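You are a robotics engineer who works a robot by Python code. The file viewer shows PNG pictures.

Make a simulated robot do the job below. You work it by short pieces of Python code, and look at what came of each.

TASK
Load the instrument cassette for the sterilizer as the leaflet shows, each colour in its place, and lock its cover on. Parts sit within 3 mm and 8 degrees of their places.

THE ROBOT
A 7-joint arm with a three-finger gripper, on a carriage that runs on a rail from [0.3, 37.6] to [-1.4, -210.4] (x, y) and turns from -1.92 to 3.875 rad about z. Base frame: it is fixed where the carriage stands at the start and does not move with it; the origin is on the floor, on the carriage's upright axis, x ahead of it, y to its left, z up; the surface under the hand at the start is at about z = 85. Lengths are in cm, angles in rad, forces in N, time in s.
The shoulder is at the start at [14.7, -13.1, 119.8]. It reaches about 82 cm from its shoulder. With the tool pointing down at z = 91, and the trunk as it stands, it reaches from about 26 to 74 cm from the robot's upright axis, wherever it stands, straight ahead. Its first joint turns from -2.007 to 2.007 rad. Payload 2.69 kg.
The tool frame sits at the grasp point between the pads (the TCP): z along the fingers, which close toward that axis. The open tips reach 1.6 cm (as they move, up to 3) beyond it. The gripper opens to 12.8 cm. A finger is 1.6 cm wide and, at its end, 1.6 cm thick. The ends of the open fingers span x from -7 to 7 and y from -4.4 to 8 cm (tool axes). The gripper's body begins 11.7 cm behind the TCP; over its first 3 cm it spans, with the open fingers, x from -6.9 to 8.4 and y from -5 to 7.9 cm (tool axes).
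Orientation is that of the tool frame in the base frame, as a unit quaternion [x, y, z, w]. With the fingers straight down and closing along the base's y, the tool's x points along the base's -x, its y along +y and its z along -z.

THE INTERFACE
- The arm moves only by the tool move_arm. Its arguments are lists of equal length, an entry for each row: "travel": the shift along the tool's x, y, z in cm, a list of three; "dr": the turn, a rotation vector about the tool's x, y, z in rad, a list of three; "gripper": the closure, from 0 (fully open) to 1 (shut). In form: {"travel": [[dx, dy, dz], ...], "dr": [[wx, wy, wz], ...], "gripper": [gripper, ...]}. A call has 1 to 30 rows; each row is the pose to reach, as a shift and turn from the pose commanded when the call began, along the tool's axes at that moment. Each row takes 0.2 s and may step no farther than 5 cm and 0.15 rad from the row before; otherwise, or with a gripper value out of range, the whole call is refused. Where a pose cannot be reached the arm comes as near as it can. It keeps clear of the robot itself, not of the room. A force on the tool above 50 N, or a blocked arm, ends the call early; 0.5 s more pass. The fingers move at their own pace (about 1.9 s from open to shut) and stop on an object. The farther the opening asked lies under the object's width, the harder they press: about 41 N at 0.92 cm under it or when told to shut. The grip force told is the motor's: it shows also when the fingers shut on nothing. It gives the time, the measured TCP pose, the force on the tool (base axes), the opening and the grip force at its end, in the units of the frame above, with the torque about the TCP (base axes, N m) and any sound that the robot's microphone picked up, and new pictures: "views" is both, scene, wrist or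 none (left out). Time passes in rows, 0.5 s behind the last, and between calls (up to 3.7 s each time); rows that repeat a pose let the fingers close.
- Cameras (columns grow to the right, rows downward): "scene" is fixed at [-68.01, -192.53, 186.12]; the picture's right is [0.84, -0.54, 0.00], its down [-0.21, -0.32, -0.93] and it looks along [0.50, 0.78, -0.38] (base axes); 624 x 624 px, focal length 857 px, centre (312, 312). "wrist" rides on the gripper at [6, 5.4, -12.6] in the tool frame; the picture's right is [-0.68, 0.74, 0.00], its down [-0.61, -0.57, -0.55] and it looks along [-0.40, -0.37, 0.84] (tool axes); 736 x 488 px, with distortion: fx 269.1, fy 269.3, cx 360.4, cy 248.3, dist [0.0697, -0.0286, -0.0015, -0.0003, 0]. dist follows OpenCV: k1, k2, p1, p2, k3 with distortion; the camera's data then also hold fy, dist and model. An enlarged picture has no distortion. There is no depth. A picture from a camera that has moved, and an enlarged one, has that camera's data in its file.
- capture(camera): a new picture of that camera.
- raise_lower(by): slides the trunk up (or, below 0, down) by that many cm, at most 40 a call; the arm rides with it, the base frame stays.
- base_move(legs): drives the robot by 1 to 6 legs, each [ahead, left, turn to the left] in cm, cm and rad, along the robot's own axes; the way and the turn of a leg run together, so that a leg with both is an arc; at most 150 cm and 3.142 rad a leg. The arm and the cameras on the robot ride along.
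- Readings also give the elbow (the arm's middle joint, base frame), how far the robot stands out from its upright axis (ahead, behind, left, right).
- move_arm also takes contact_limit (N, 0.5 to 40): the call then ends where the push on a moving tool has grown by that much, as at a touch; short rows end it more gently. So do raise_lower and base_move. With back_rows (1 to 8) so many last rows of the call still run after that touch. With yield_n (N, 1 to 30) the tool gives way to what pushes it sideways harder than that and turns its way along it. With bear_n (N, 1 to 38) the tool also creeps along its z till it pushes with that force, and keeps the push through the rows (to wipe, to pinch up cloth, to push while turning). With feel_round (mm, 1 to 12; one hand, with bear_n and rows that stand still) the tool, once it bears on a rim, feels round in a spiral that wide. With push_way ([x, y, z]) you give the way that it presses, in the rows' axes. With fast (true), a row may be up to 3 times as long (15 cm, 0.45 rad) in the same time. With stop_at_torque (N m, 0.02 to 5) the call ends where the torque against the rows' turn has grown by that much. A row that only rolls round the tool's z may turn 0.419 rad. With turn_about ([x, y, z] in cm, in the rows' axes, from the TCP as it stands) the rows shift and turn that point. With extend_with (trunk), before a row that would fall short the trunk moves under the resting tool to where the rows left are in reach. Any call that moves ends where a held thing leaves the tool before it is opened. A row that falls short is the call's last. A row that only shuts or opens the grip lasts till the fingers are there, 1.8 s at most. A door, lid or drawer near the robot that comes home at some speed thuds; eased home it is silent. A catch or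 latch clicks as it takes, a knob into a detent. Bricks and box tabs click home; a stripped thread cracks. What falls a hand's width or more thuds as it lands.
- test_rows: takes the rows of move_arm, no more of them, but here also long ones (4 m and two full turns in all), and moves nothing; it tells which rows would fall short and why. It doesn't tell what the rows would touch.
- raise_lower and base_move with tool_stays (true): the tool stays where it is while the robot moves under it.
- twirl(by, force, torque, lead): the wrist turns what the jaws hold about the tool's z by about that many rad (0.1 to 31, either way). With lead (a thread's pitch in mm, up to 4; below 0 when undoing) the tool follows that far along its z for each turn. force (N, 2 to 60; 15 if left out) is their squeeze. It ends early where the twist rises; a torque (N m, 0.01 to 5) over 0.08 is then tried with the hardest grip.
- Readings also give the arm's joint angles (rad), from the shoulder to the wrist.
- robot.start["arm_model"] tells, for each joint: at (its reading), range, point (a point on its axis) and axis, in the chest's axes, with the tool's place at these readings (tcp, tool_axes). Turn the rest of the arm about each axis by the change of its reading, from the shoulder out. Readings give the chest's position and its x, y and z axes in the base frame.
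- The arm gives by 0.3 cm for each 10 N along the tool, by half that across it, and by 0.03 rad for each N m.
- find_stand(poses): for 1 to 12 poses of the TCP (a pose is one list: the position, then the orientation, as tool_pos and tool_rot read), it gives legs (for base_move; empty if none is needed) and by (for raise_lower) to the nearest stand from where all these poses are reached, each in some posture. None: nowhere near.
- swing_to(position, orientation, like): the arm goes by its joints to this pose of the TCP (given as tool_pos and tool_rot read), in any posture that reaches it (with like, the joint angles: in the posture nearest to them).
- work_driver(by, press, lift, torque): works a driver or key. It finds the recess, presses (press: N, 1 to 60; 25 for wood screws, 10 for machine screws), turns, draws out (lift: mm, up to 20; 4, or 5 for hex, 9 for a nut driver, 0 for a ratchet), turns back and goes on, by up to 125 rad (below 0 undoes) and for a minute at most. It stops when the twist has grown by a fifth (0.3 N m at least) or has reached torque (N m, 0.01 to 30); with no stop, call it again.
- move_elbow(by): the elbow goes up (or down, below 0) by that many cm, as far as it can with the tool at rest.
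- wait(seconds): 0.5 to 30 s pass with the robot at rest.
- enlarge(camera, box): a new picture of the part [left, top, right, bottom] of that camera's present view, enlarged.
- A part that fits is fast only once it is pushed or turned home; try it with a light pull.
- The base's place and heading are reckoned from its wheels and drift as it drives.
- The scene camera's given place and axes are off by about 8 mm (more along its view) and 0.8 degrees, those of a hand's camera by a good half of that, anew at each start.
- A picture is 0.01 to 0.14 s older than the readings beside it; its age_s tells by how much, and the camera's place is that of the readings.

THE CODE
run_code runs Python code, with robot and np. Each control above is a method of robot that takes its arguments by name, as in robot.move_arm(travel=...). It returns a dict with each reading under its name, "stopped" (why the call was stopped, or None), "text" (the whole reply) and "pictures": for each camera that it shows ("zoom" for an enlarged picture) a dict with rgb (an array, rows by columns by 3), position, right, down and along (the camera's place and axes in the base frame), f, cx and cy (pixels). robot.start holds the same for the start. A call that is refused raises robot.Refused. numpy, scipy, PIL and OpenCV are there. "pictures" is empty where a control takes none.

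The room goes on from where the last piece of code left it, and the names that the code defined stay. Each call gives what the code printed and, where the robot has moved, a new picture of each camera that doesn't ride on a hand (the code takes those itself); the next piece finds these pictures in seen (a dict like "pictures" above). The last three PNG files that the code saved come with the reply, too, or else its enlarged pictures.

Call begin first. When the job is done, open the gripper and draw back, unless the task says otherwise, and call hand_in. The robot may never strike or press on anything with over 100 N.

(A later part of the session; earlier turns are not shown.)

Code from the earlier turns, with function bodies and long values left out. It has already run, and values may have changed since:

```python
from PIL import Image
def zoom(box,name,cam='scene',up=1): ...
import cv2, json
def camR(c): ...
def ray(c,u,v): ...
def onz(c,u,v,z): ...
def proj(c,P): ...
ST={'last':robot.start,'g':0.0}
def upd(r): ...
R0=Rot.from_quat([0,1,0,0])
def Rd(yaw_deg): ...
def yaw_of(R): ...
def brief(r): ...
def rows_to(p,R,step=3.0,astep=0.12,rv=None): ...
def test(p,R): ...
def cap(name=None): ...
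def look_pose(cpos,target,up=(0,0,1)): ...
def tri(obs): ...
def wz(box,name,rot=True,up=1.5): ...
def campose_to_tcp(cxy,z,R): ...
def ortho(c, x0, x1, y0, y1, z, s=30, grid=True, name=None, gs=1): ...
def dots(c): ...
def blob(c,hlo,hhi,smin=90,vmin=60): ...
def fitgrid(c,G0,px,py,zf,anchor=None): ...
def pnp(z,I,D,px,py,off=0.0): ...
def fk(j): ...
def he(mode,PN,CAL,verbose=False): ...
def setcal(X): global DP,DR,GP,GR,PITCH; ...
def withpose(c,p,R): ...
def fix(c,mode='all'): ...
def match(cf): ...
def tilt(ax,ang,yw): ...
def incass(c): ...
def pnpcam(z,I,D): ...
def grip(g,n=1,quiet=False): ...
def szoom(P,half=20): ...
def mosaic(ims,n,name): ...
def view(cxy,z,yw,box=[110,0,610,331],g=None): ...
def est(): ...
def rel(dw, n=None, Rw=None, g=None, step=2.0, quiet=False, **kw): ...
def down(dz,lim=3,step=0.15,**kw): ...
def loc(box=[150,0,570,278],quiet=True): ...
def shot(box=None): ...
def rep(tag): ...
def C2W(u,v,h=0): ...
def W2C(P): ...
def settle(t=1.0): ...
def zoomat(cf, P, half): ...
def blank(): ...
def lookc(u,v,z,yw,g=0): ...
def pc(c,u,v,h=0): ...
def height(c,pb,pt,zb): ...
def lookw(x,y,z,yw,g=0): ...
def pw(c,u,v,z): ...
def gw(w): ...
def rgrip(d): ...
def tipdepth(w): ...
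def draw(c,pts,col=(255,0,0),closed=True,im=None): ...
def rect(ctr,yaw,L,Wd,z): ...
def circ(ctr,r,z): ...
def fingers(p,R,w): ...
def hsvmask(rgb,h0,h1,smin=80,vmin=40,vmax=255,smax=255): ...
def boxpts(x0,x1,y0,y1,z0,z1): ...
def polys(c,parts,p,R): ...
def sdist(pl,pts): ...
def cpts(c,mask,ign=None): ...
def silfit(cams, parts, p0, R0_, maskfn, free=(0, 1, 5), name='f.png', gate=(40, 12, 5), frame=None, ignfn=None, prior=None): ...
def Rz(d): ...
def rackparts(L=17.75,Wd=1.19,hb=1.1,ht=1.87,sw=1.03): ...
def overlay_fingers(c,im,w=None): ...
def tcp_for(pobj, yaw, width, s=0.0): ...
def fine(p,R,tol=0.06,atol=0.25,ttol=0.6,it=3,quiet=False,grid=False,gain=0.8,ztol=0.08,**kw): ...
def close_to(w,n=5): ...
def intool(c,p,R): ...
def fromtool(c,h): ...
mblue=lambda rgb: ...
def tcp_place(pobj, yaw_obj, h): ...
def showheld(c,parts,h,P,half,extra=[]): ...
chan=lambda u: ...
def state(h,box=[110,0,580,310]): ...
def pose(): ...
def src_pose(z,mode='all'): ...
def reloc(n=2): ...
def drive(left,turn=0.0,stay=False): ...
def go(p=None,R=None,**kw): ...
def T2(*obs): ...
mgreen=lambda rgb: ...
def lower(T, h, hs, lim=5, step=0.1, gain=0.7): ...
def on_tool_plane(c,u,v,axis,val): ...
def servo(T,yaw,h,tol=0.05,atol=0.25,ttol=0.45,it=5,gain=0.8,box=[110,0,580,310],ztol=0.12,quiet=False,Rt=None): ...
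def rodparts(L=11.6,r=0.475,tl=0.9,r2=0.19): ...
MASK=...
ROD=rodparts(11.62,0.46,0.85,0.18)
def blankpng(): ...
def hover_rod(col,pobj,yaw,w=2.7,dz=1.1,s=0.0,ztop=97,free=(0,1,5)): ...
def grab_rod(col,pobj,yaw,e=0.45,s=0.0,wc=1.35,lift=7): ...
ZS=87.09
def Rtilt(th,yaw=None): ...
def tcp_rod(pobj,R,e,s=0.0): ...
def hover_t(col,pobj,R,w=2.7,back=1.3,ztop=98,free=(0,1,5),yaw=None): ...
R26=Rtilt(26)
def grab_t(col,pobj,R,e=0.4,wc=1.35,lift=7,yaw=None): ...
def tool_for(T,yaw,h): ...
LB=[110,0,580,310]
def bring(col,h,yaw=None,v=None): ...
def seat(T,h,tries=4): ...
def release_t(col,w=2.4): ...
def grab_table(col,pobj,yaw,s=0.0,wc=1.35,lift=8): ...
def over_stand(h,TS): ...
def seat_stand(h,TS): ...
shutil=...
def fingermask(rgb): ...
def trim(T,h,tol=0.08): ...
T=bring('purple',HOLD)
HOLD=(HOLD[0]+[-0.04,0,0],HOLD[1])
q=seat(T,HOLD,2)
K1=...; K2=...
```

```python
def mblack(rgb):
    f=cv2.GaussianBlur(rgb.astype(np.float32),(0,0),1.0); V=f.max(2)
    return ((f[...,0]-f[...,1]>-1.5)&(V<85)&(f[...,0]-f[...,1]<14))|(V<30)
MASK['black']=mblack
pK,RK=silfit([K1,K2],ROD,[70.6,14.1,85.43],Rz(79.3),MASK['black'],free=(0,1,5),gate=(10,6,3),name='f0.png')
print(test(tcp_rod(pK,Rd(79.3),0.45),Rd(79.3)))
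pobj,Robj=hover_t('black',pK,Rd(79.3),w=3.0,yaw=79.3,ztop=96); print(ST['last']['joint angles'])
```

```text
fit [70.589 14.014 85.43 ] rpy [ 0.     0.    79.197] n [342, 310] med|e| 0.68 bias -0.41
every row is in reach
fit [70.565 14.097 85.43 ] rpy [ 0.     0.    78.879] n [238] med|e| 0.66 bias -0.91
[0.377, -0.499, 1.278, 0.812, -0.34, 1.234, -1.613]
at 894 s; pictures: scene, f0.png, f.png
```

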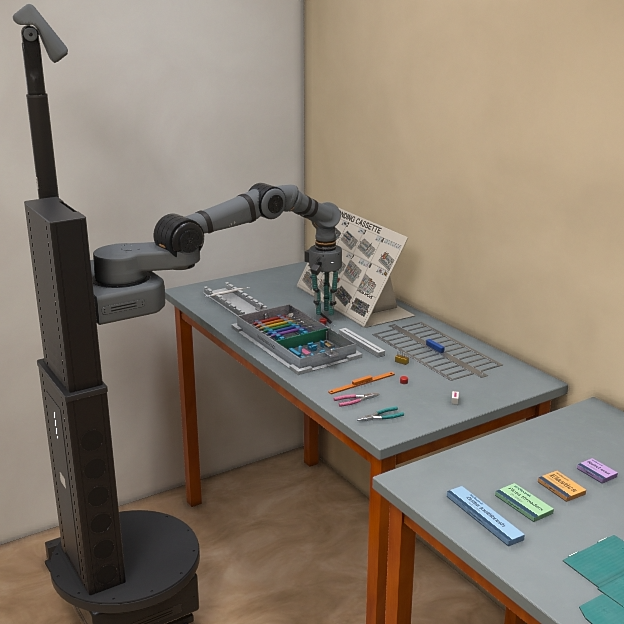

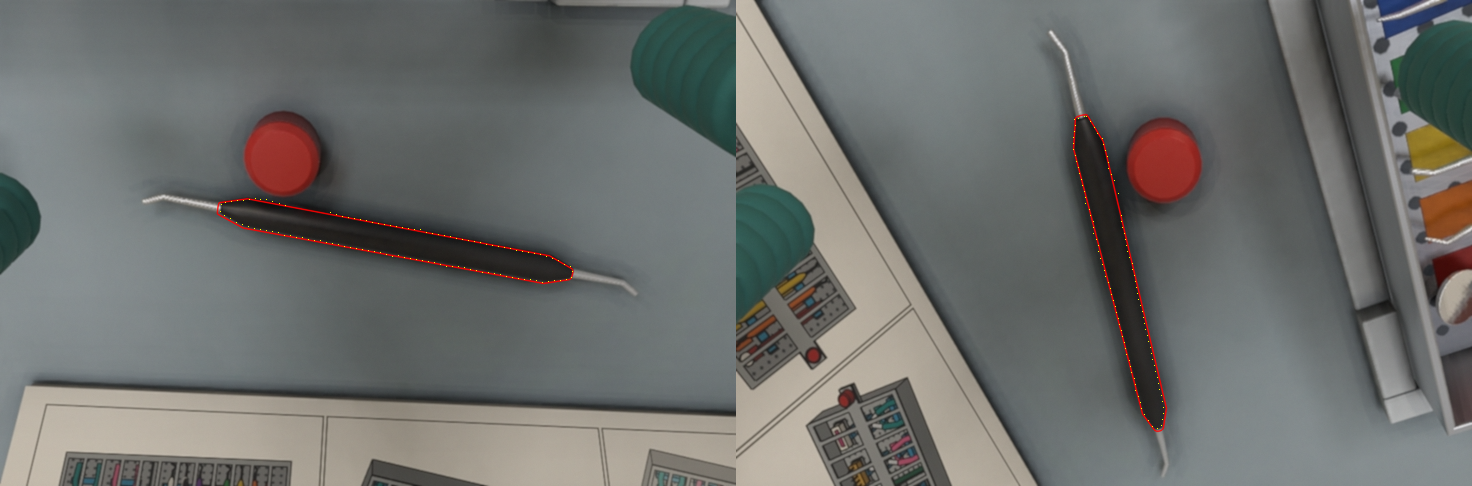

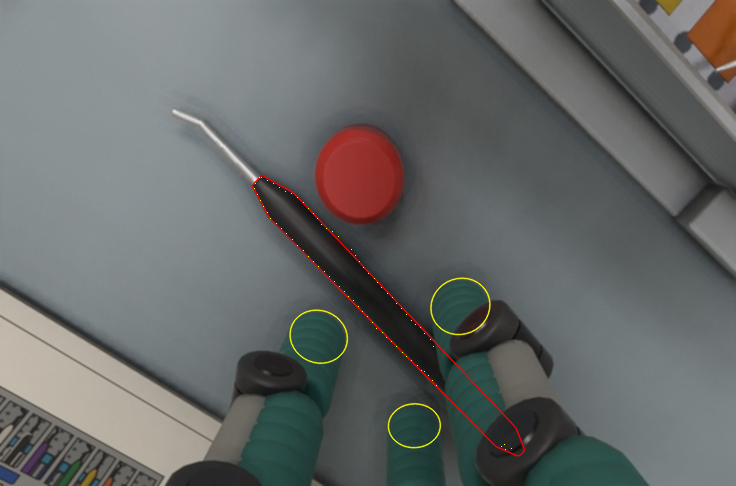

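```python
HOLD=grab_table('black',pobj,79.1)
shutil.copy('f.png','f1.png')
HOLD=(np.array([HOLD[0][0],0.41,2.57]),R0.inv())
TS=np.array([53.06,39.08,ZS])
go([60,25,97],Rd(45),quiet=True)
c,z=over_stand(HOLD,TS)
```

```text
t 895.3 pos [71.01 14.19 88.24] yaw 79.3 z [ 0.002  0.001 -1.   ] F [-1.1, 0.1, -0.3] T [0.01, 0.02, -0.01] w 3.03 ff 0.0 stop None 
fit [70.594 14.114 85.43 ] rpy [ 0.     0.    78.894] n [241] med|e| 0.73 bias -0.83
  off [-0.157 -0.061  0.   ] [0.089 0.543 2.791]
fit [70.635 14.117 85.43 ] rpy [ 0.     0.    78.599] n [228] med|e| 0.62 bias -0.68
  off [-0.035  0.099  0.   ] [-0.091  0.453  2.811]
t 899.2 pos [71.05 13.95 87.86] yaw 79.3 z [ 0.003 -0.    -1.   ] F [-0.1, 0.3, 1.0] T [-0.03, 0.01, 0.01] w 3.03 ff 0.1 stop stopped in row 6: the force on the tool changed by as much as was asked; the commanded pose now lies on the row's line, as far along as the tool got 
touch z 84.93340564459896
fit [70.657 14.133 85.383] rpy [ 0.     0.    78.745] n [234] med|e| 0.70 bias -0.39
before closing [-0.112  0.462  2.57 ]
t 902.1 pos [70.99 14.   87.92] yaw 79.3 z [ 0.003 -0.    -1.   ] F [0.3, -0.8, 0.4] T [0.02, 0.02, -0.01] w 1.73 ff 12.5 stop None 
F [-0.15, 0.15, 0.22]
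fit [70.619 14.073 86.346] rpy [-0.121  0.044 79.117] n [200] med|e| 0.87 bias 0.07
hold [-0.112  0.4    2.57 ] [-0.07   0.394  2.57 ] [0.    0.    0.198]
t 907.7 pos [70.92 13.95 96.18] yaw 79.3 z [ 0.003 -0.    -1.   ] F [-0.7, -0.3, -0.1] T [0.01, 0.02, 0.02] w 1.73 ff 12.8 stop None 
  fine 0 err [-0.183 -0.09  -0.083] [-0.026  0.03  -0.246] 
  fine 1 err [-0.111  0.031 -0.019] [-0.07   0.082 -0.181] 
  fine 2 err [-0.019  0.122  0.048] [-0.012  0.036 -0.164] 
  fine 3 err [ 0.071  0.001 -0.032] [ 0.013  0.058 -0.158]
at 920 s; pictures: scene, f.png, f1.png, m.png
```

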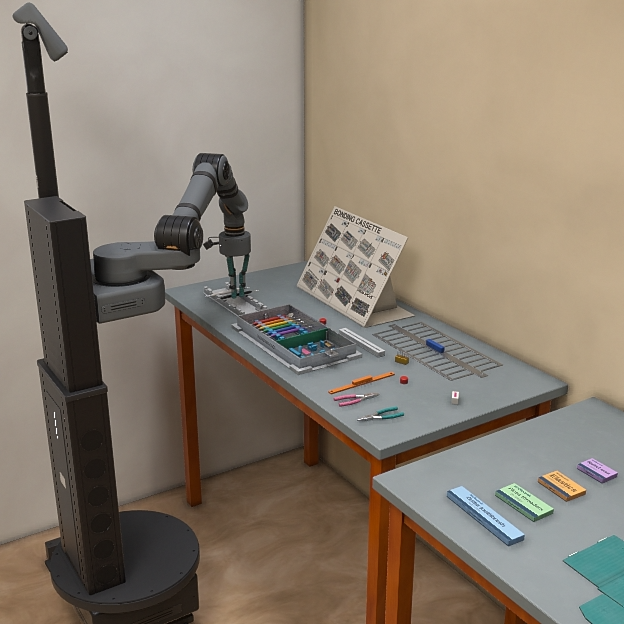

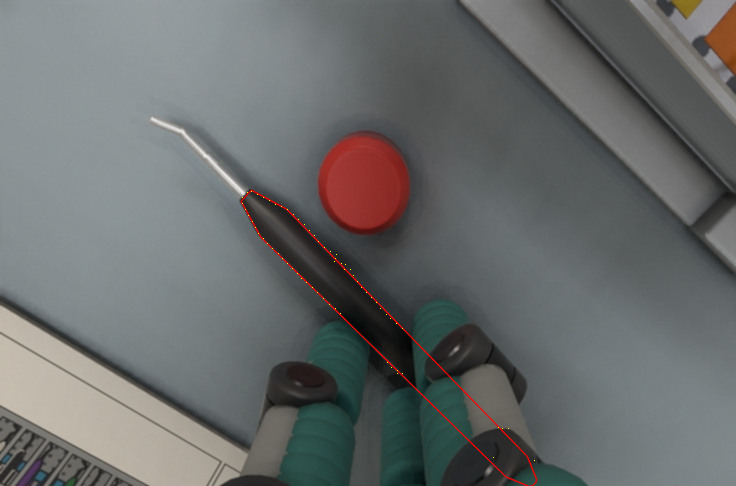

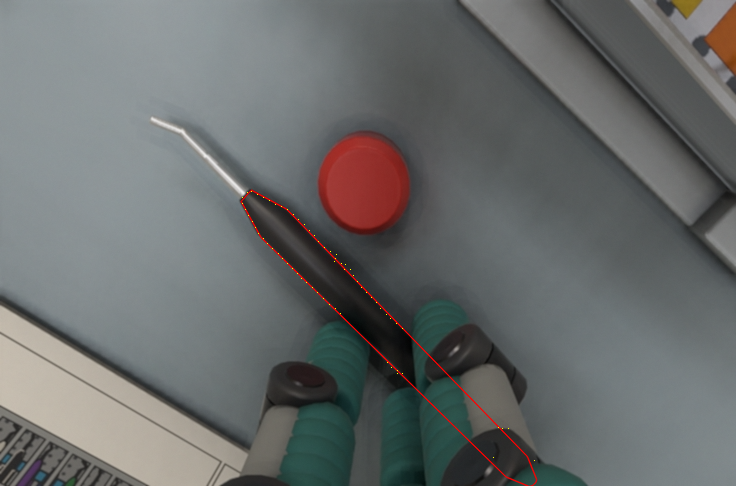

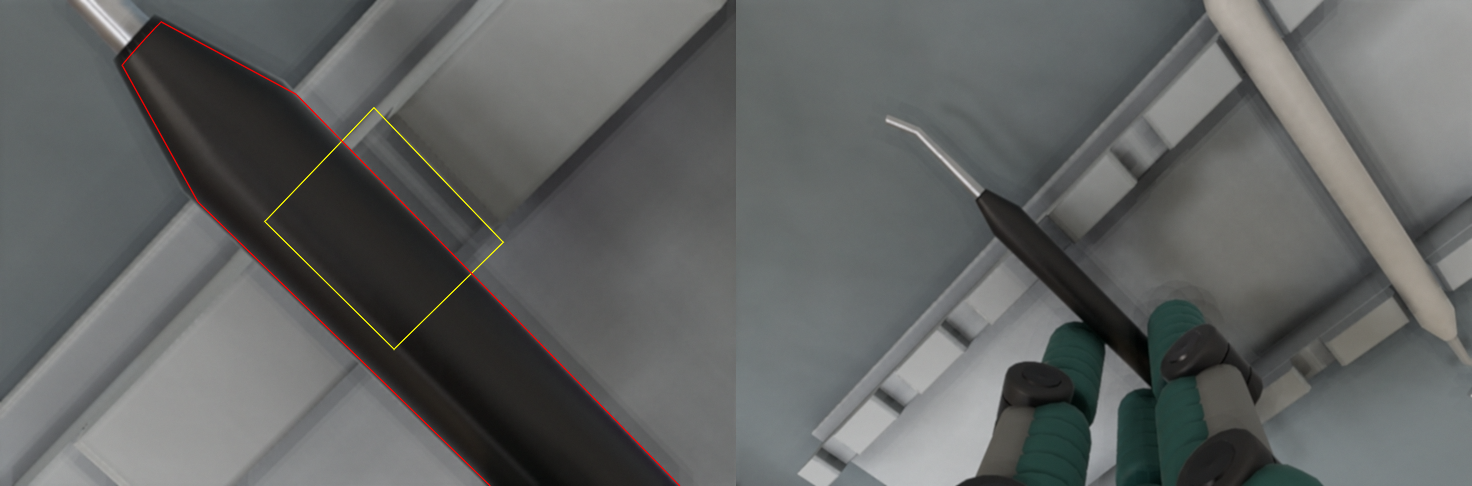

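```python
if seat_stand(HOLD,TS):
    close_to(2.6,5); rel([0,0,1.5],step=0.3,contact_limit=3,quiet=True); rel([0,0,6],quiet=True)
    pobj,Robj=hover_t('black',TS,R26); print(ST['last']['joint angles'])
    zoom([195,250,275,330],'s.png',up=1.5)
```

```text
t 923.1 pos [52.86 38.82 90.02] yaw -0.2 z [ 0.002  0.002 -1.   ] F [-0.7, 0.1, 0.5] T [0.01, 0.03, 0.03] w 1.73 ff 12.3 stop None 
  rod-seat [-0.024  0.073  0.407] [0.08, -0.26, -0.25]
t 926.1 pos [52.83 38.65 89.58] yaw -0.2 z [ 0.002  0.002 -1.   ] F [0.1, 0.0, -0.2] T [0.0, 0.02, 0.01] w 1.73 ff 12.0 stop stopped in row 10: the force on the tool changed by as much as was asked; the commanded pose now lies on the row's line, as far along as the tool got 
  rod-seat [ 0.014 -0.088 -0.017] [0.29, 0.37, -0.27]
t 928.7 pos [52.84 38.66 89.58] yaw -0.2 z [ 0.002  0.002 -1.   ] F [0.3, 0.8, -0.4] T [-0.01, 0.01, -0.03] w 2.64 ff 0.0 stop None 
fit [53.042 38.978 87.09 ] rpy [ 0.     0.    -0.575] n [187] med|e| 0.71 bias 0.19
[0.885, -1.443, 1.054, 1.454, 0.661, 0.621, -0.3]
at 939 s; pictures: scene, f.png, s.png
```

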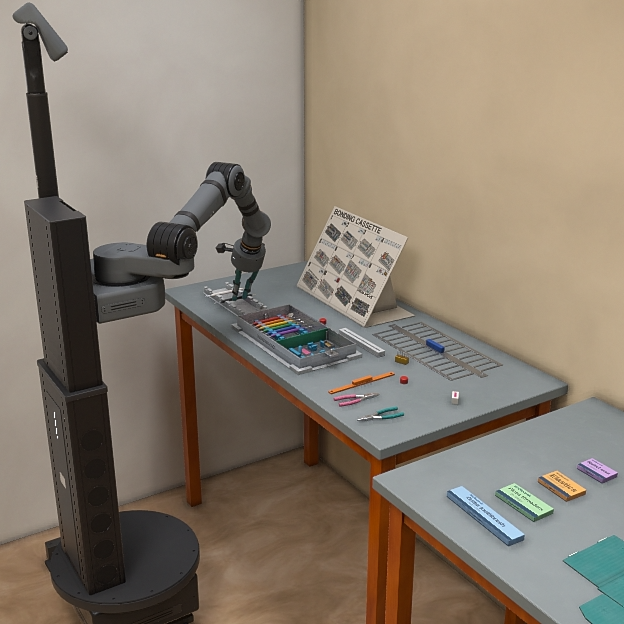

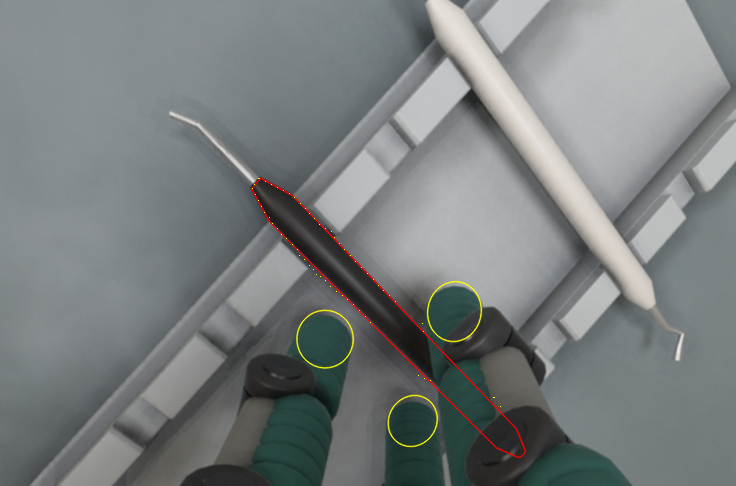

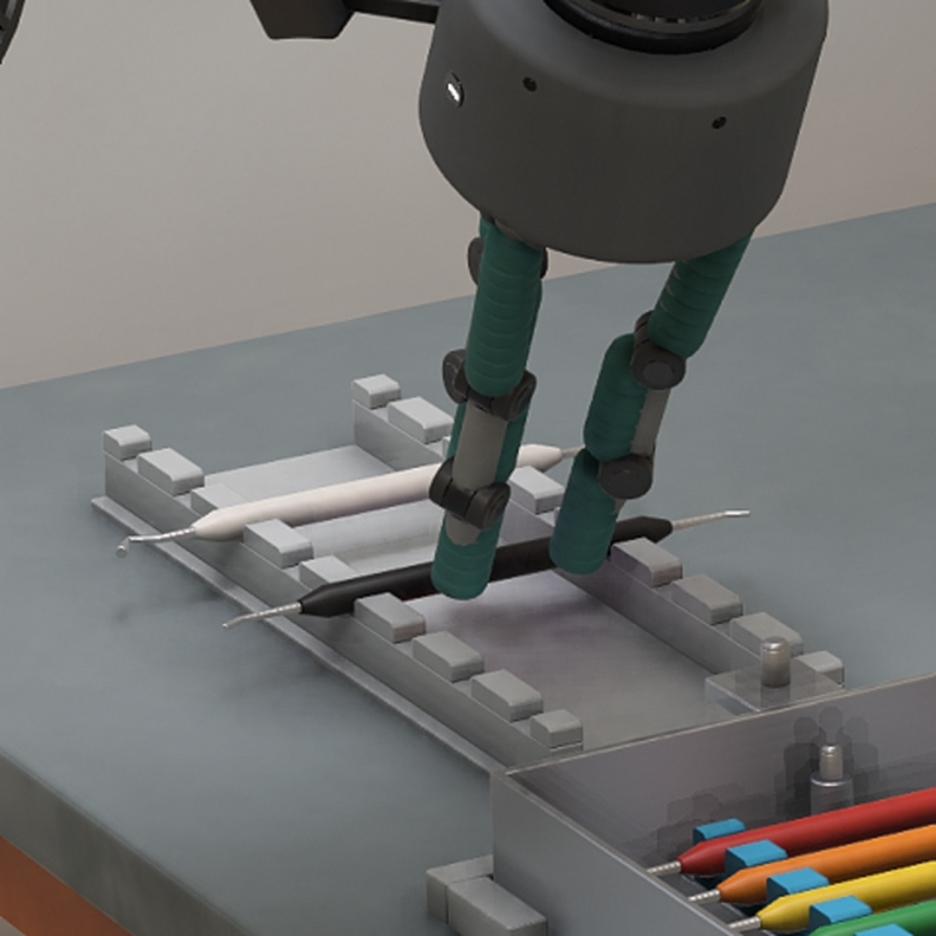

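```python
h1,HOLD=grab_t('black',[53.04,39.0,ZS],R26,e=0.37)
T=bring('black',HOLD)
```

```text
t 940.5 pos [52.99 37.37 89.49] yaw -0.4 z [-0.     0.439 -0.899] F [0.8, -0.3, 0.1] T [-0.03, 0.02, 0.01] w 2.64 ff 0.0 stop None 
  fine 0 err [-0.053  0.141 -0.35 ] [-0.01 -0.06  0.04] 
  fine 1 err [ 0.045 -0.053  0.019] [ 0.046 -0.069 -0.081] 
t 945.3 pos [52.95 37.6  89.22] yaw -0.5 z [ 0.004  0.439 -0.899] F [0.5, -0.6, 0.1] T [0.02, -0.01, -0.02] w 1.74 ff 12.7 stop None 
F [0.13, 0.1, 0.13]
by place [-0.05   0.377  2.545] [25.95   0.069  0.082]
fit [53.081 38.99  88.666] rpy [ 0.02   0.101 -0.705] n [201] med|e| 0.47 bias -0.07
hold [-0.05   0.41   2.545] [-0.043  0.381  2.531] [25.95  -0.     0.309]
t 950.6 pos [52.81 37.64 96.05] yaw -0.4 z [ 0.002  0.439 -0.899] F [-0.3, 0.0, -0.2] T [-0.01, -0.01, 0.03] w 1.74 ff 12.7 stop None 
  servo 0 err [ 0.063 -0.012 -0.338] [-0.243 -0.051 -0.181] 54
  servo 1 err [ 0.042 -0.017 -0.115] [-0.24  -0.051 -0.181] 53
t 962.3 pos [52.91  3.33 89.9 ] yaw 0.1 z [-0.002  0.442 -0.897] F [-0.5, 0.1, -0.7] T [-0.02, -0.03, 0.01] w 1.74 ff 12.1 stop None 
  held at [0.037 1.48  2.574] rpy [0.19  0.074 0.165] F [0.06, 0.06, -0.24] T [0.02, -0.02, -0.01] n 44
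  servo 0 err [-0.036 -0.007  0.037] [-0.192 -0.125 -0.176] 42
[1.246, -1.058, 1.037, 1.492, 0.38, 0.955, -0.939]
at 964 s; pictures: scene, f.png, m.png
```

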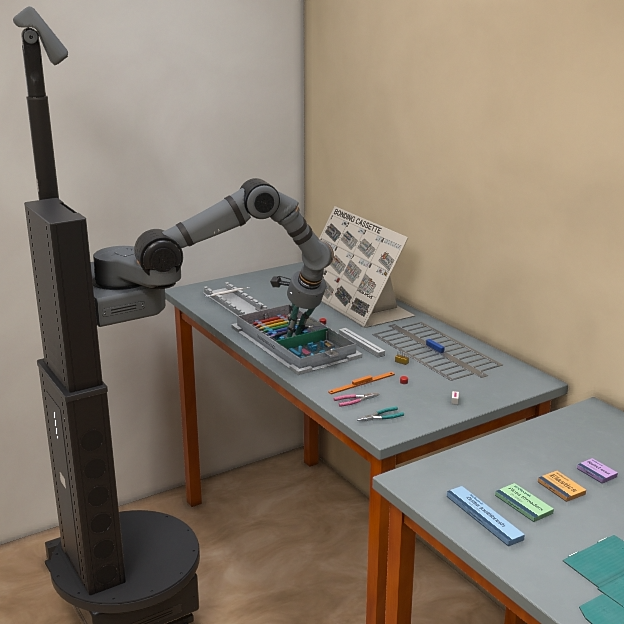

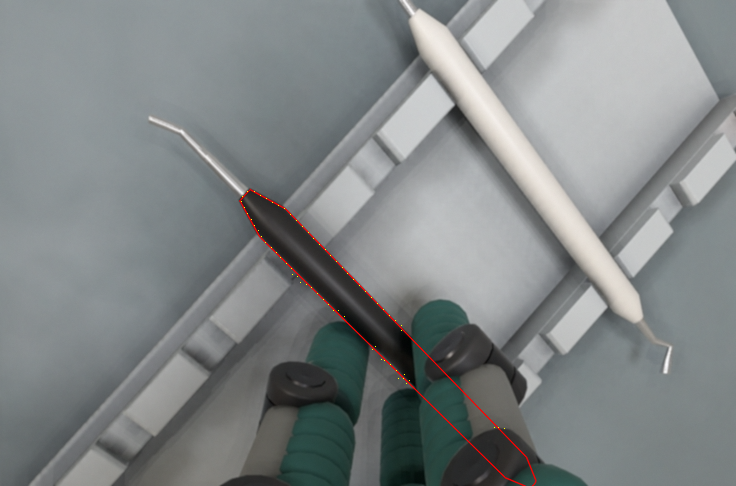

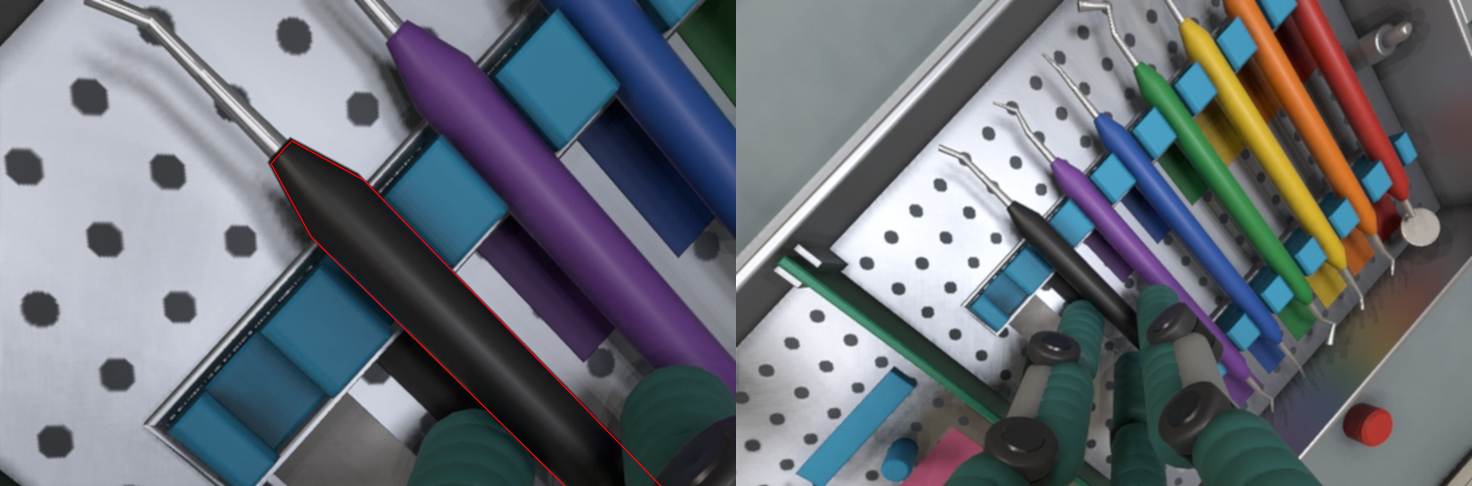

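```python
HOLD=(HOLD[0]+[0.02,0,0],HOLD[1])
q=seat(T,HOLD,2); print(q)
def mwhite(rgb):
    f=cv2.GaussianBlur(rgb.astype(np.float32),(0,0),1.0); V=f.max(2)
    return (f[...,0]-f[...,2]>0.045*V)&(V>70)&(f[...,0]-f[...,2]<0.25*V)&(f[...,0]>f[...,1])
MASK['white']=mwhite
if q[2]<1.72:
    trim(T,HOLD); release_t('black'); shutil.copy('f.png','f1.png')
    rel([0,0,6],quiet=True)
    R14=Rtilt(14); pwh=np.array([53.12,45.88,ZS]); pobj,Robj=hover_t('white',pwh,R14); print(ST['last']['joint angles'])
```

```text
t 966.6 pos [52.94  3.24 89.4 ] yaw 0.1 z [-0.002  0.44  -0.898] F [0.7, -0.6, 0.0] T [0.01, -0.02, 0.01] w 1.74 ff 12.6 stop None 
  held at [0.03  1.542 2.046] rpy [0.161 0.079 0.146] F [-0.09, -0.08, 0.02] T [0.0, -0.01, -0.02] n 39
t 969.9 pos [52.64  3.16 88.8 ] yaw 0.1 z [-0.002  0.442 -0.897] F [1.1, -0.5, 1.1] T [0.02, 0.0, 0.01] w 1.74 ff 12.4 stop stopped in row 10: the force on the tool changed by as much as was asked; the commanded pose now lies on the row's line, as far along as the tool got 
  held at [-0.026  1.462  1.525] rpy [0.223 0.175 0.158] F [-0.21, -0.22, 0.37] T [0.0, 0.02, 0.0] n 42
[-0.026  1.462  1.525]
t 973.3 pos [52.66  3.17 88.85] yaw 0.1 z [-0.002  0.44  -0.898] F [0.4, 0.4, 0.1] T [-0.01, 0.01, 0.02] w 2.38 ff 0.0 stop None 
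t 977.1 pos [52.72  1.66 92.16] yaw 0.1 z [-0.002  0.44  -0.898] F [-0.3, -0.3, -0.1] T [0.0, 0.0, -0.02] w 2.38 ff 0.1 stop None 
fit [52.89   4.627 86.853] rpy [ 0.    0.   -0.53] n [220] med|e| 0.57 bias 4.18
black at [ 0.035 -0.092  1.55 ]
fit [53.198 45.79  87.09 ] rpy [ 0.     0.    -0.256] n [207] med|e| 0.33 bias 0.44
[0.483, -1.241, 1.031, 1.344, 0.138, 0.716, 0.323]
at 988 s; pictures: scene, m.png, f1.png, f.png
```

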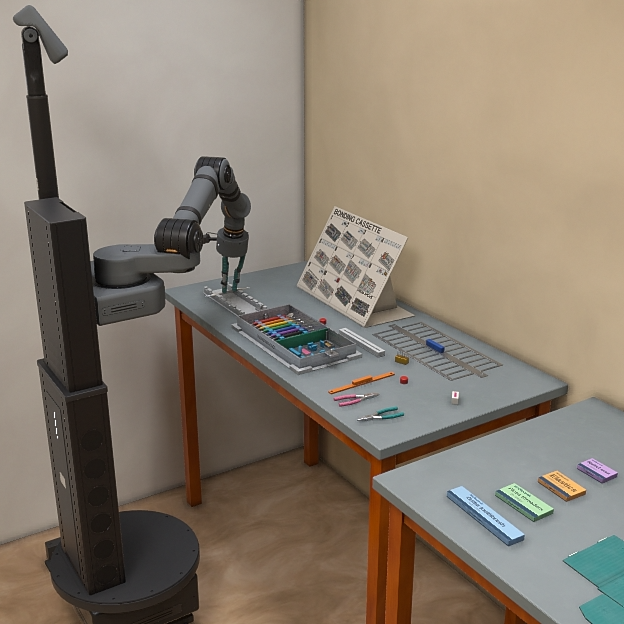

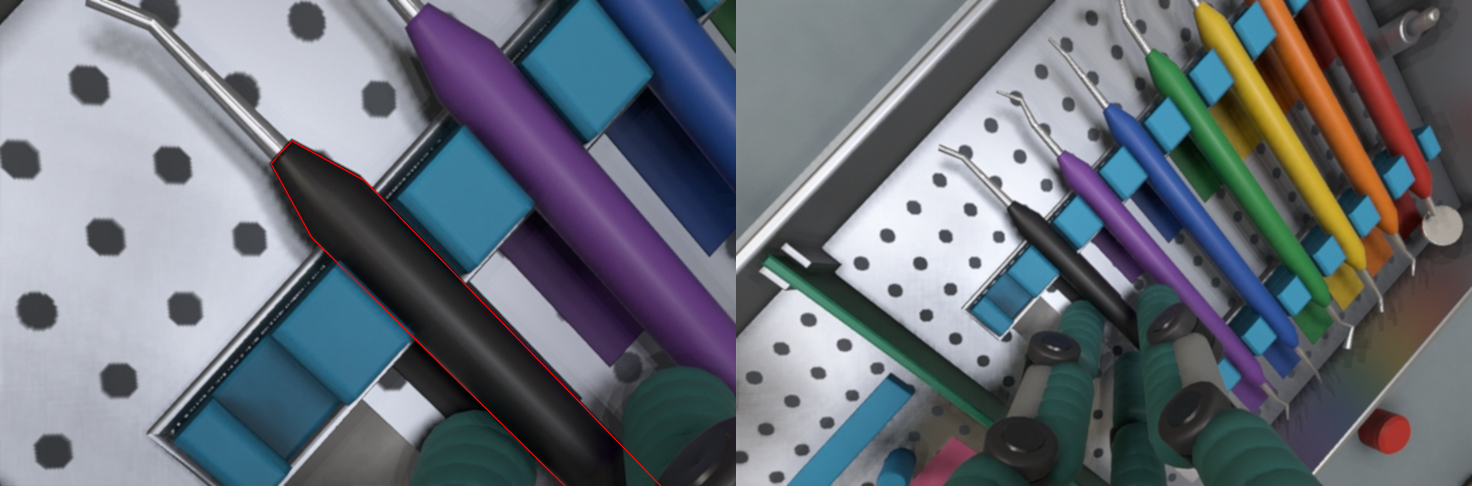

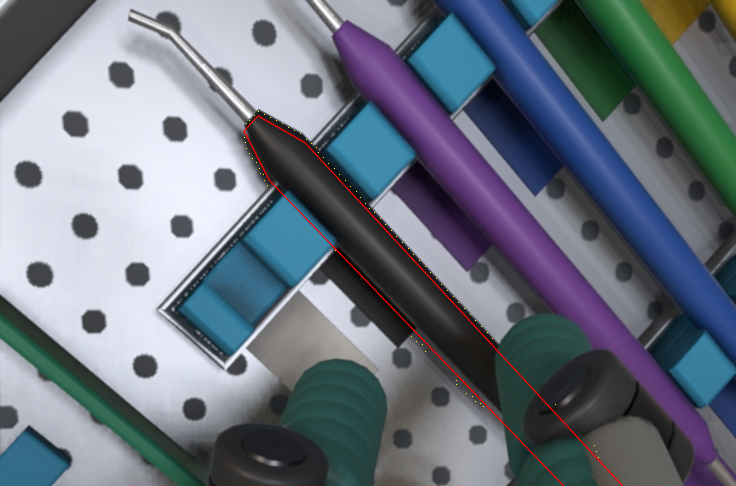

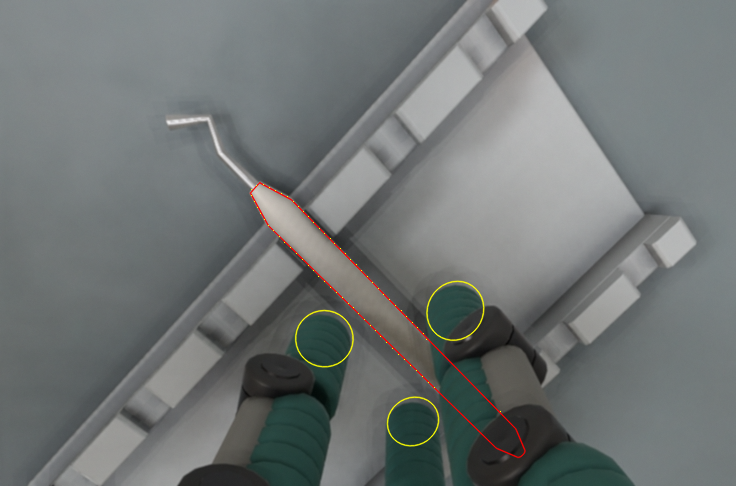

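```python
h1,HOLD=grab_t('white',[53.17,45.81,ZS],R14,e=0.34)
T=bring('white',HOLD)
```

```text
t 989.6 pos [53.03 44.72 89.85] yaw -0.2 z [-0.001  0.244 -0.97 ] F [-0.4, 0.1, -0.5] T [0.03, 0.0, 0.01] w 2.69 ff 0.0 stop None 
  fine 0 err [ 0.046  0.149 -0.28 ] [-0.12  -0.108 -0.11 ] 
  fine 1 err [ 0.009 -0.05   0.088] [-0.066 -0.123 -0.121] 
  fine 2 err [-0.072 -0.043 -0.035] [-0.075 -0.138 -0.168] 
  fine 3 err [ 0.105 -0.033  0.03 ] [-0.086 -0.082 -0.164] 
t 996.9 pos [52.93 44.91 89.46] yaw -0.2 z [-0.001  0.244 -0.97 ] F [0.4, -0.5, 0.4] T [0.02, -0.02, -0.02] w 1.77 ff 11.1 stop None 
F [0.02, 0.05, -0.05]
by place [-0.109  0.383  2.584] [14.084  0.083  0.163]
fit [53.207 45.951 88.672] rpy [-0.021  0.104  0.004] n [193] med|e| 0.57 bias 0.47
hold [-0.109  0.41   2.584] [-0.113  0.419  2.586] [14.084 -0.    -0.254]
t 1002.4 pos [53.19 44.77 96.7 ] yaw -0.2 z [-0.001  0.244 -0.97 ] F [-0.4, -0.9, -0.1] T [-0.01, 0.0, 0.04] w 1.77 ff 11.2 stop None 
  servo 0 err [ 0.15   0.207 -0.18 ] [ 0.172 -0.036  0.104] 64
  servo 1 err [-0.012 -0.04   0.016] [ 0.158 -0.     0.104] 66
t 1014.7 pos [52.75  1.39 90.44] yaw -0.8 z [ 0.002  0.24  -0.971] F [-0.2, 1.3, 0.1] T [0.04, -0.01, 0.01] w 1.77 ff 11.1 stop None 
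  held at [-0.035 -0.766  2.723] rpy [-0.162  0.041 -0.116] F [-0.13, 0.11, -0.4] T [0.04, 0.02, 0.0] n 60
  servo 0 err [ 0.034  0.04  -0.123] [ 0.163 -0.041  0.115] 58
[1.166, -1.051, 0.916, 1.637, 0.202, 0.764, -0.637]
at 1017 s; pictures: scene, f.png, m.png
```

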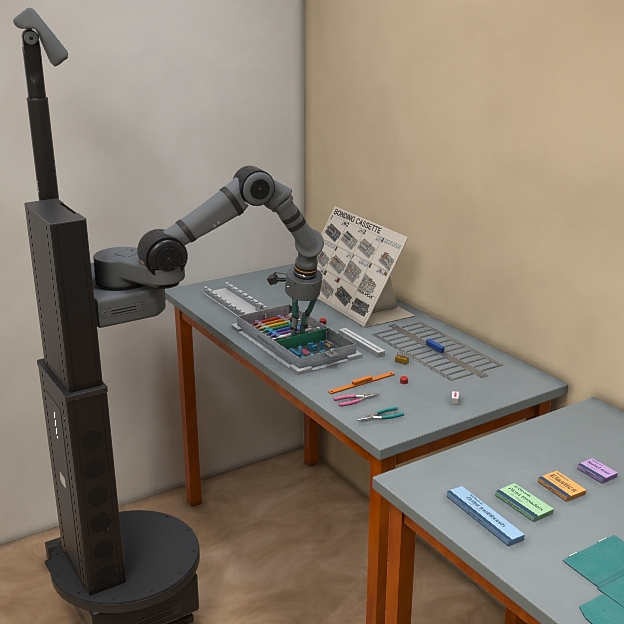

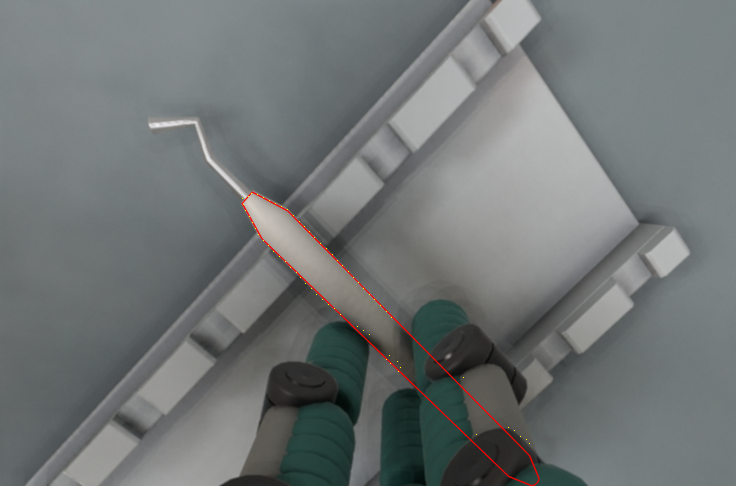

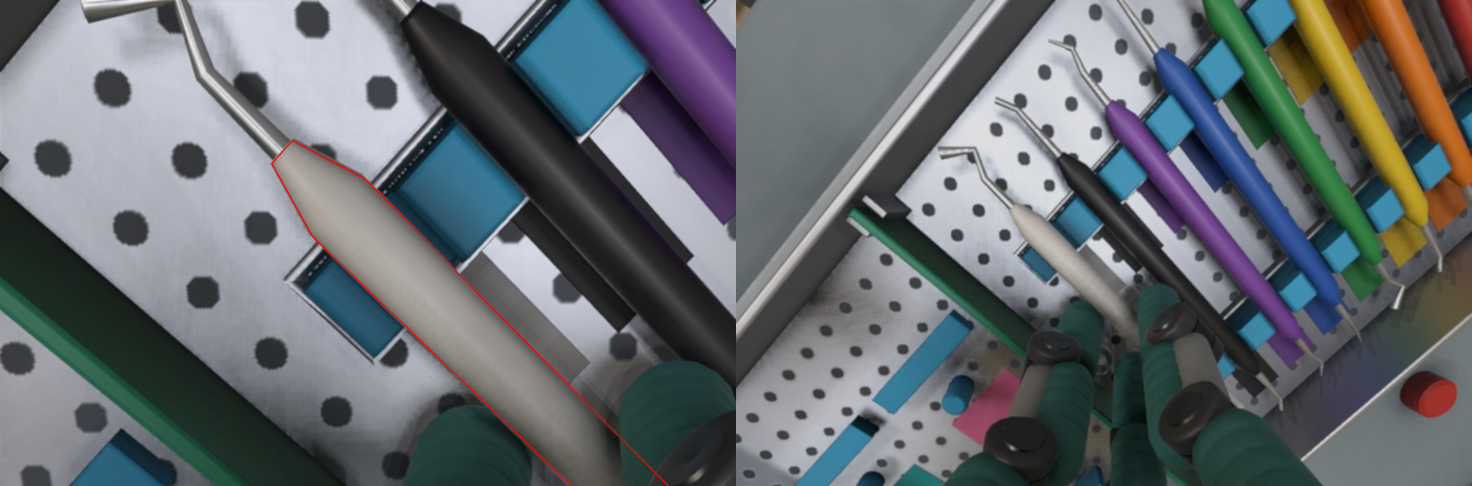

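```python
c,r=lower(T,HOLD,[0.55,0.0],lim=2.5,step=0.05,gain=1.0)
p,Ro=fromtool(c,HOLD)
mosaic([showheld(c,ROD,HOLD,p+[-4.5,0,0],4.5),c['rgb']],2,'m.png')
zoom([275,305,325,355],'s.png',up=1.5)
```

```text
t 1019.4 pos [52.81  1.5  89.7 ] yaw -0.8 z [ 0.002  0.24  -0.971] F [-0.2, 0.2, -0.4] T [0.01, 0.0, 0.0] w 1.77 ff 11.0 stop None 
  held at [ 0.044 -0.735  2.088] rpy [-0.179  0.032 -0.112] F [0.0, -0.25, -0.46] T [0.02, 0.05, -0.01] n 53
t 1022.5 pos [52.8   1.58 89.44] yaw -0.7 z [-0.001  0.242 -0.97 ] F [-0.1, 0.9, 0.3] T [0.02, 0.01, 0.01] w 1.77 ff 10.5 stop stopped in row 9: the force on the tool changed by as much as was asked; the commanded pose now lies on the row's line, as far along as the tool got 
  held at [ 0.041 -0.688  1.834] rpy [-0.156 -0.04  -0.108] F [0.18, 0.15, -0.12] T [0.02, 0.0, -0.03] n 52
at 1023 s; pictures: scene, m.png, s.png
```

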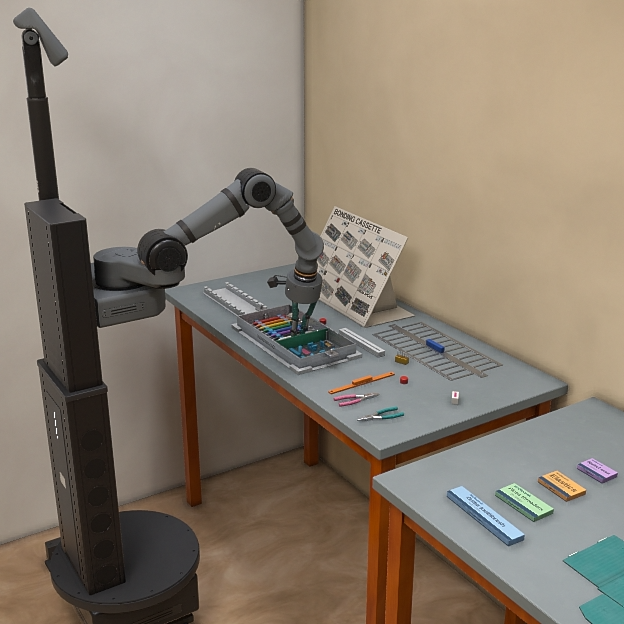

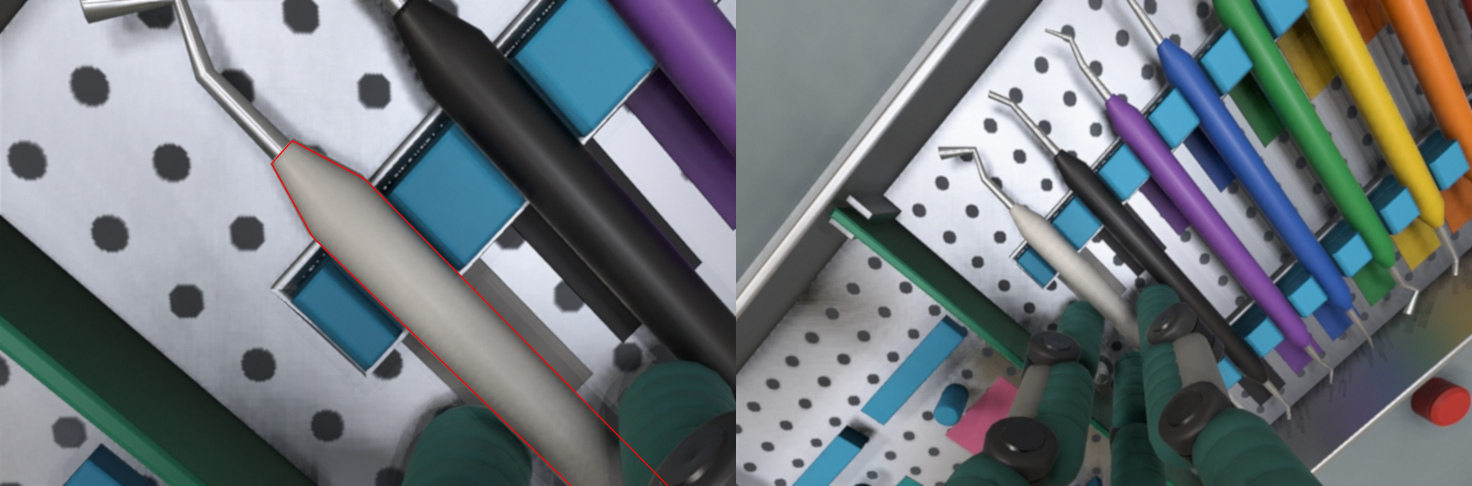

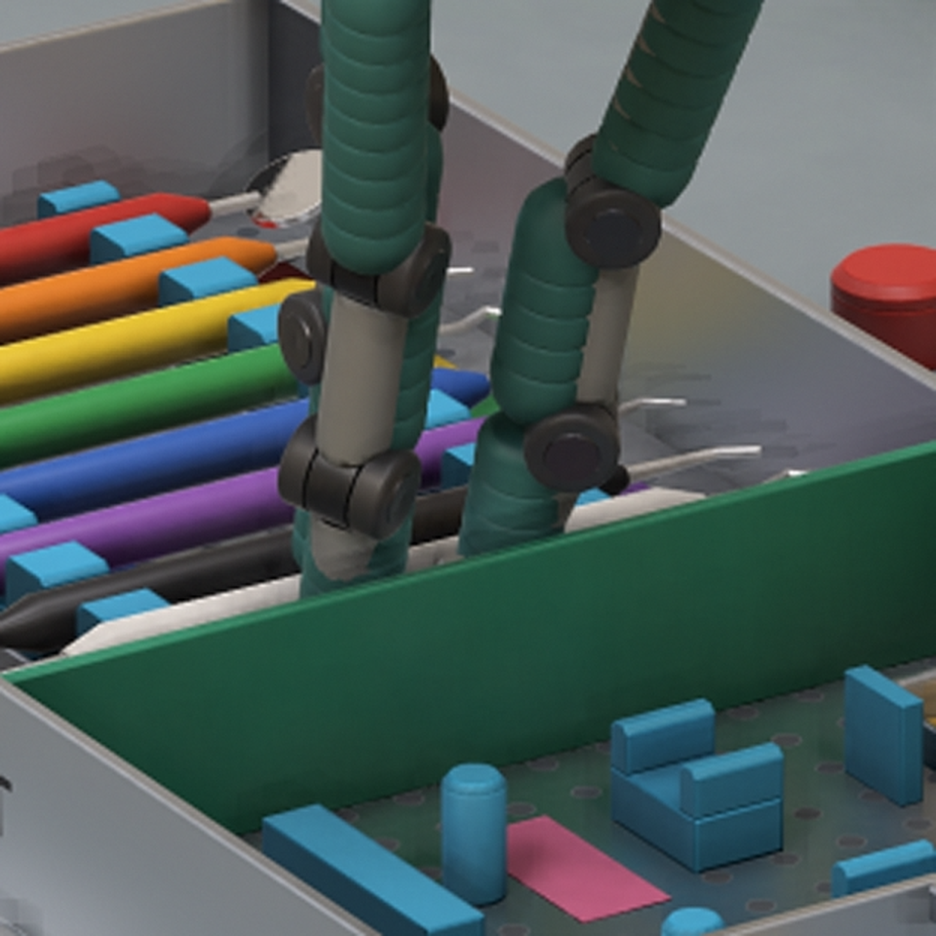

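```python
release_t('white',w=2.3); shutil.copy('f.png','f1.png')
rel([0,0,6],quiet=True); go([56,8,100],Rd(42.6),g=0,quiet=True)
c=lookc(-6,7,98,42.6); V1=zoomat(c,C2W(0,7,1.5),14); V1n=zoomat(c,C2W(-6.5,7,1.5),10); V1f=zoomat(c,C2W(7,7,1.5),10)
ortho(incass(V1),-10,10,-5,19,1.55,s=45,name='o1.png')
mosaic([V1n['rgb'],V1f['rgb']],2,'m.png')
```

```text
t 1025.9 pos [52.68  1.55 89.53] yaw -0.7 z [-0.001  0.242 -0.97 ] F [-0.1, 0.1, -0.4] T [0.0, 0.02, 0.03] w 2.35 ff 0.1 stop None 
t 1029.5 pos [52.49  0.78 93.02] yaw -0.7 z [-0.001  0.242 -0.97 ] F [-0.1, 0.6, -0.7] T [-0.01, -0.01, 0.01] w 2.35 ff 0.1 stop None 
fit [52.948  2.572 86.853] rpy [ 0.     0.    -0.395] n [215] med|e| 0.70 bias 0.57
white at [0.109 0.054 1.55 ]
loc n 68 corr [-0.116  0.099  0.016] [-0.033 -0.011 -0.022]
at 1035 s; pictures: scene, f1.png, o1.png, m.png
```

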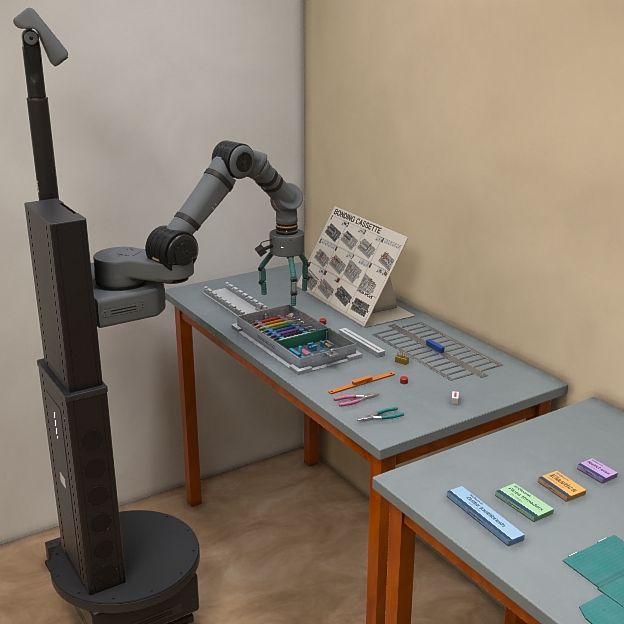

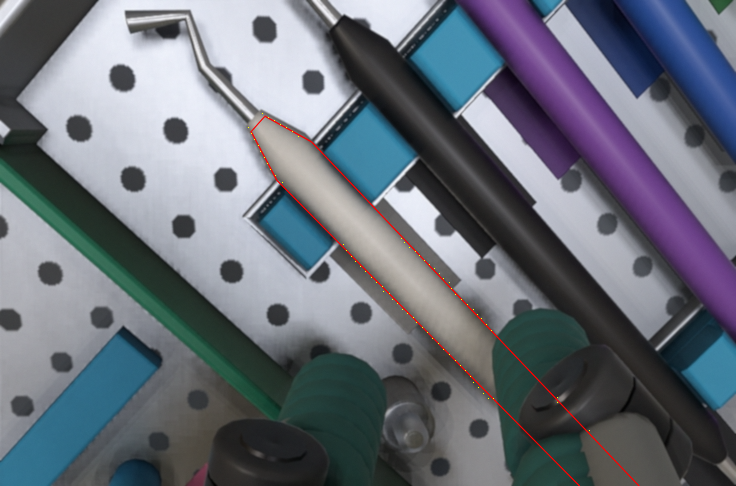

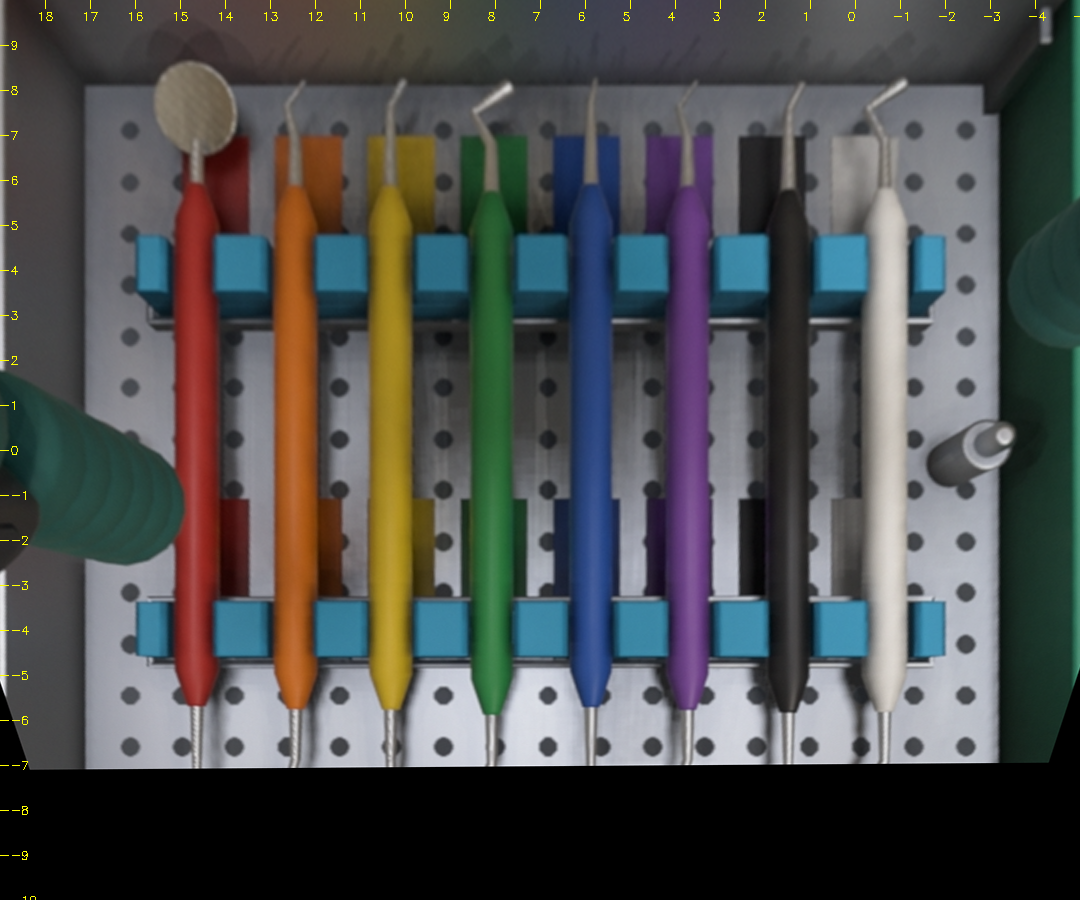

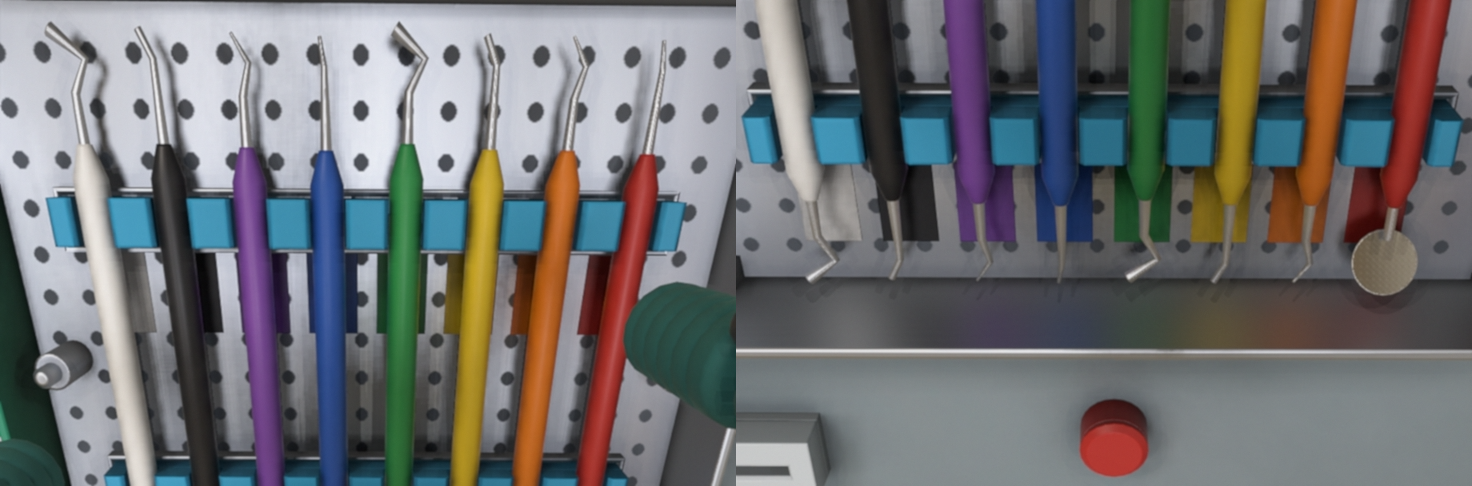

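```python
def strip(c,u,vs,half=3.6): return [zoomat(c,C2W(u,v,1.55),half) for v in vs]
vs=[13.6,9.2,4.8,0.4]
c=lookc(3,-2,96,100); E1=strip(c,7.3,vs)
c=lookc(3,16,96,-10); E2=strip(c,7.3,vs)
rows=[]
for E in (E1,E2):
    rows.append(np.hstack([ortho(incass(z),5.5,9,v-2.2,v+2.2,1.55,s=80,grid=False) for z,v in zip(E,vs)]))
g1=cv2.cvtColor(rows[0],cv2.COLOR_RGB2GRAY); g2=cv2.cvtColor(rows[1],cv2.COLOR_RGB2GRAY)
Image.fromarray(np.vstack(rows+[np.dstack([g1,g2,g2])])).save('m.png')
print(W2C(E1[0]['position']),W2C(E2[0]['position']))
```

```text
loc n 34 corr [-0.058  0.09   0.042] [ 0.014  0.025 -0.092]
loc n 24 corr [-0.119  0.031  0.044] [0.023 0.015 0.013]
[ 3.34  -1.094 22.76 ] [ 3.601 15.465 22.9  ]
at 1043 s; pictures: scene, m.png
```

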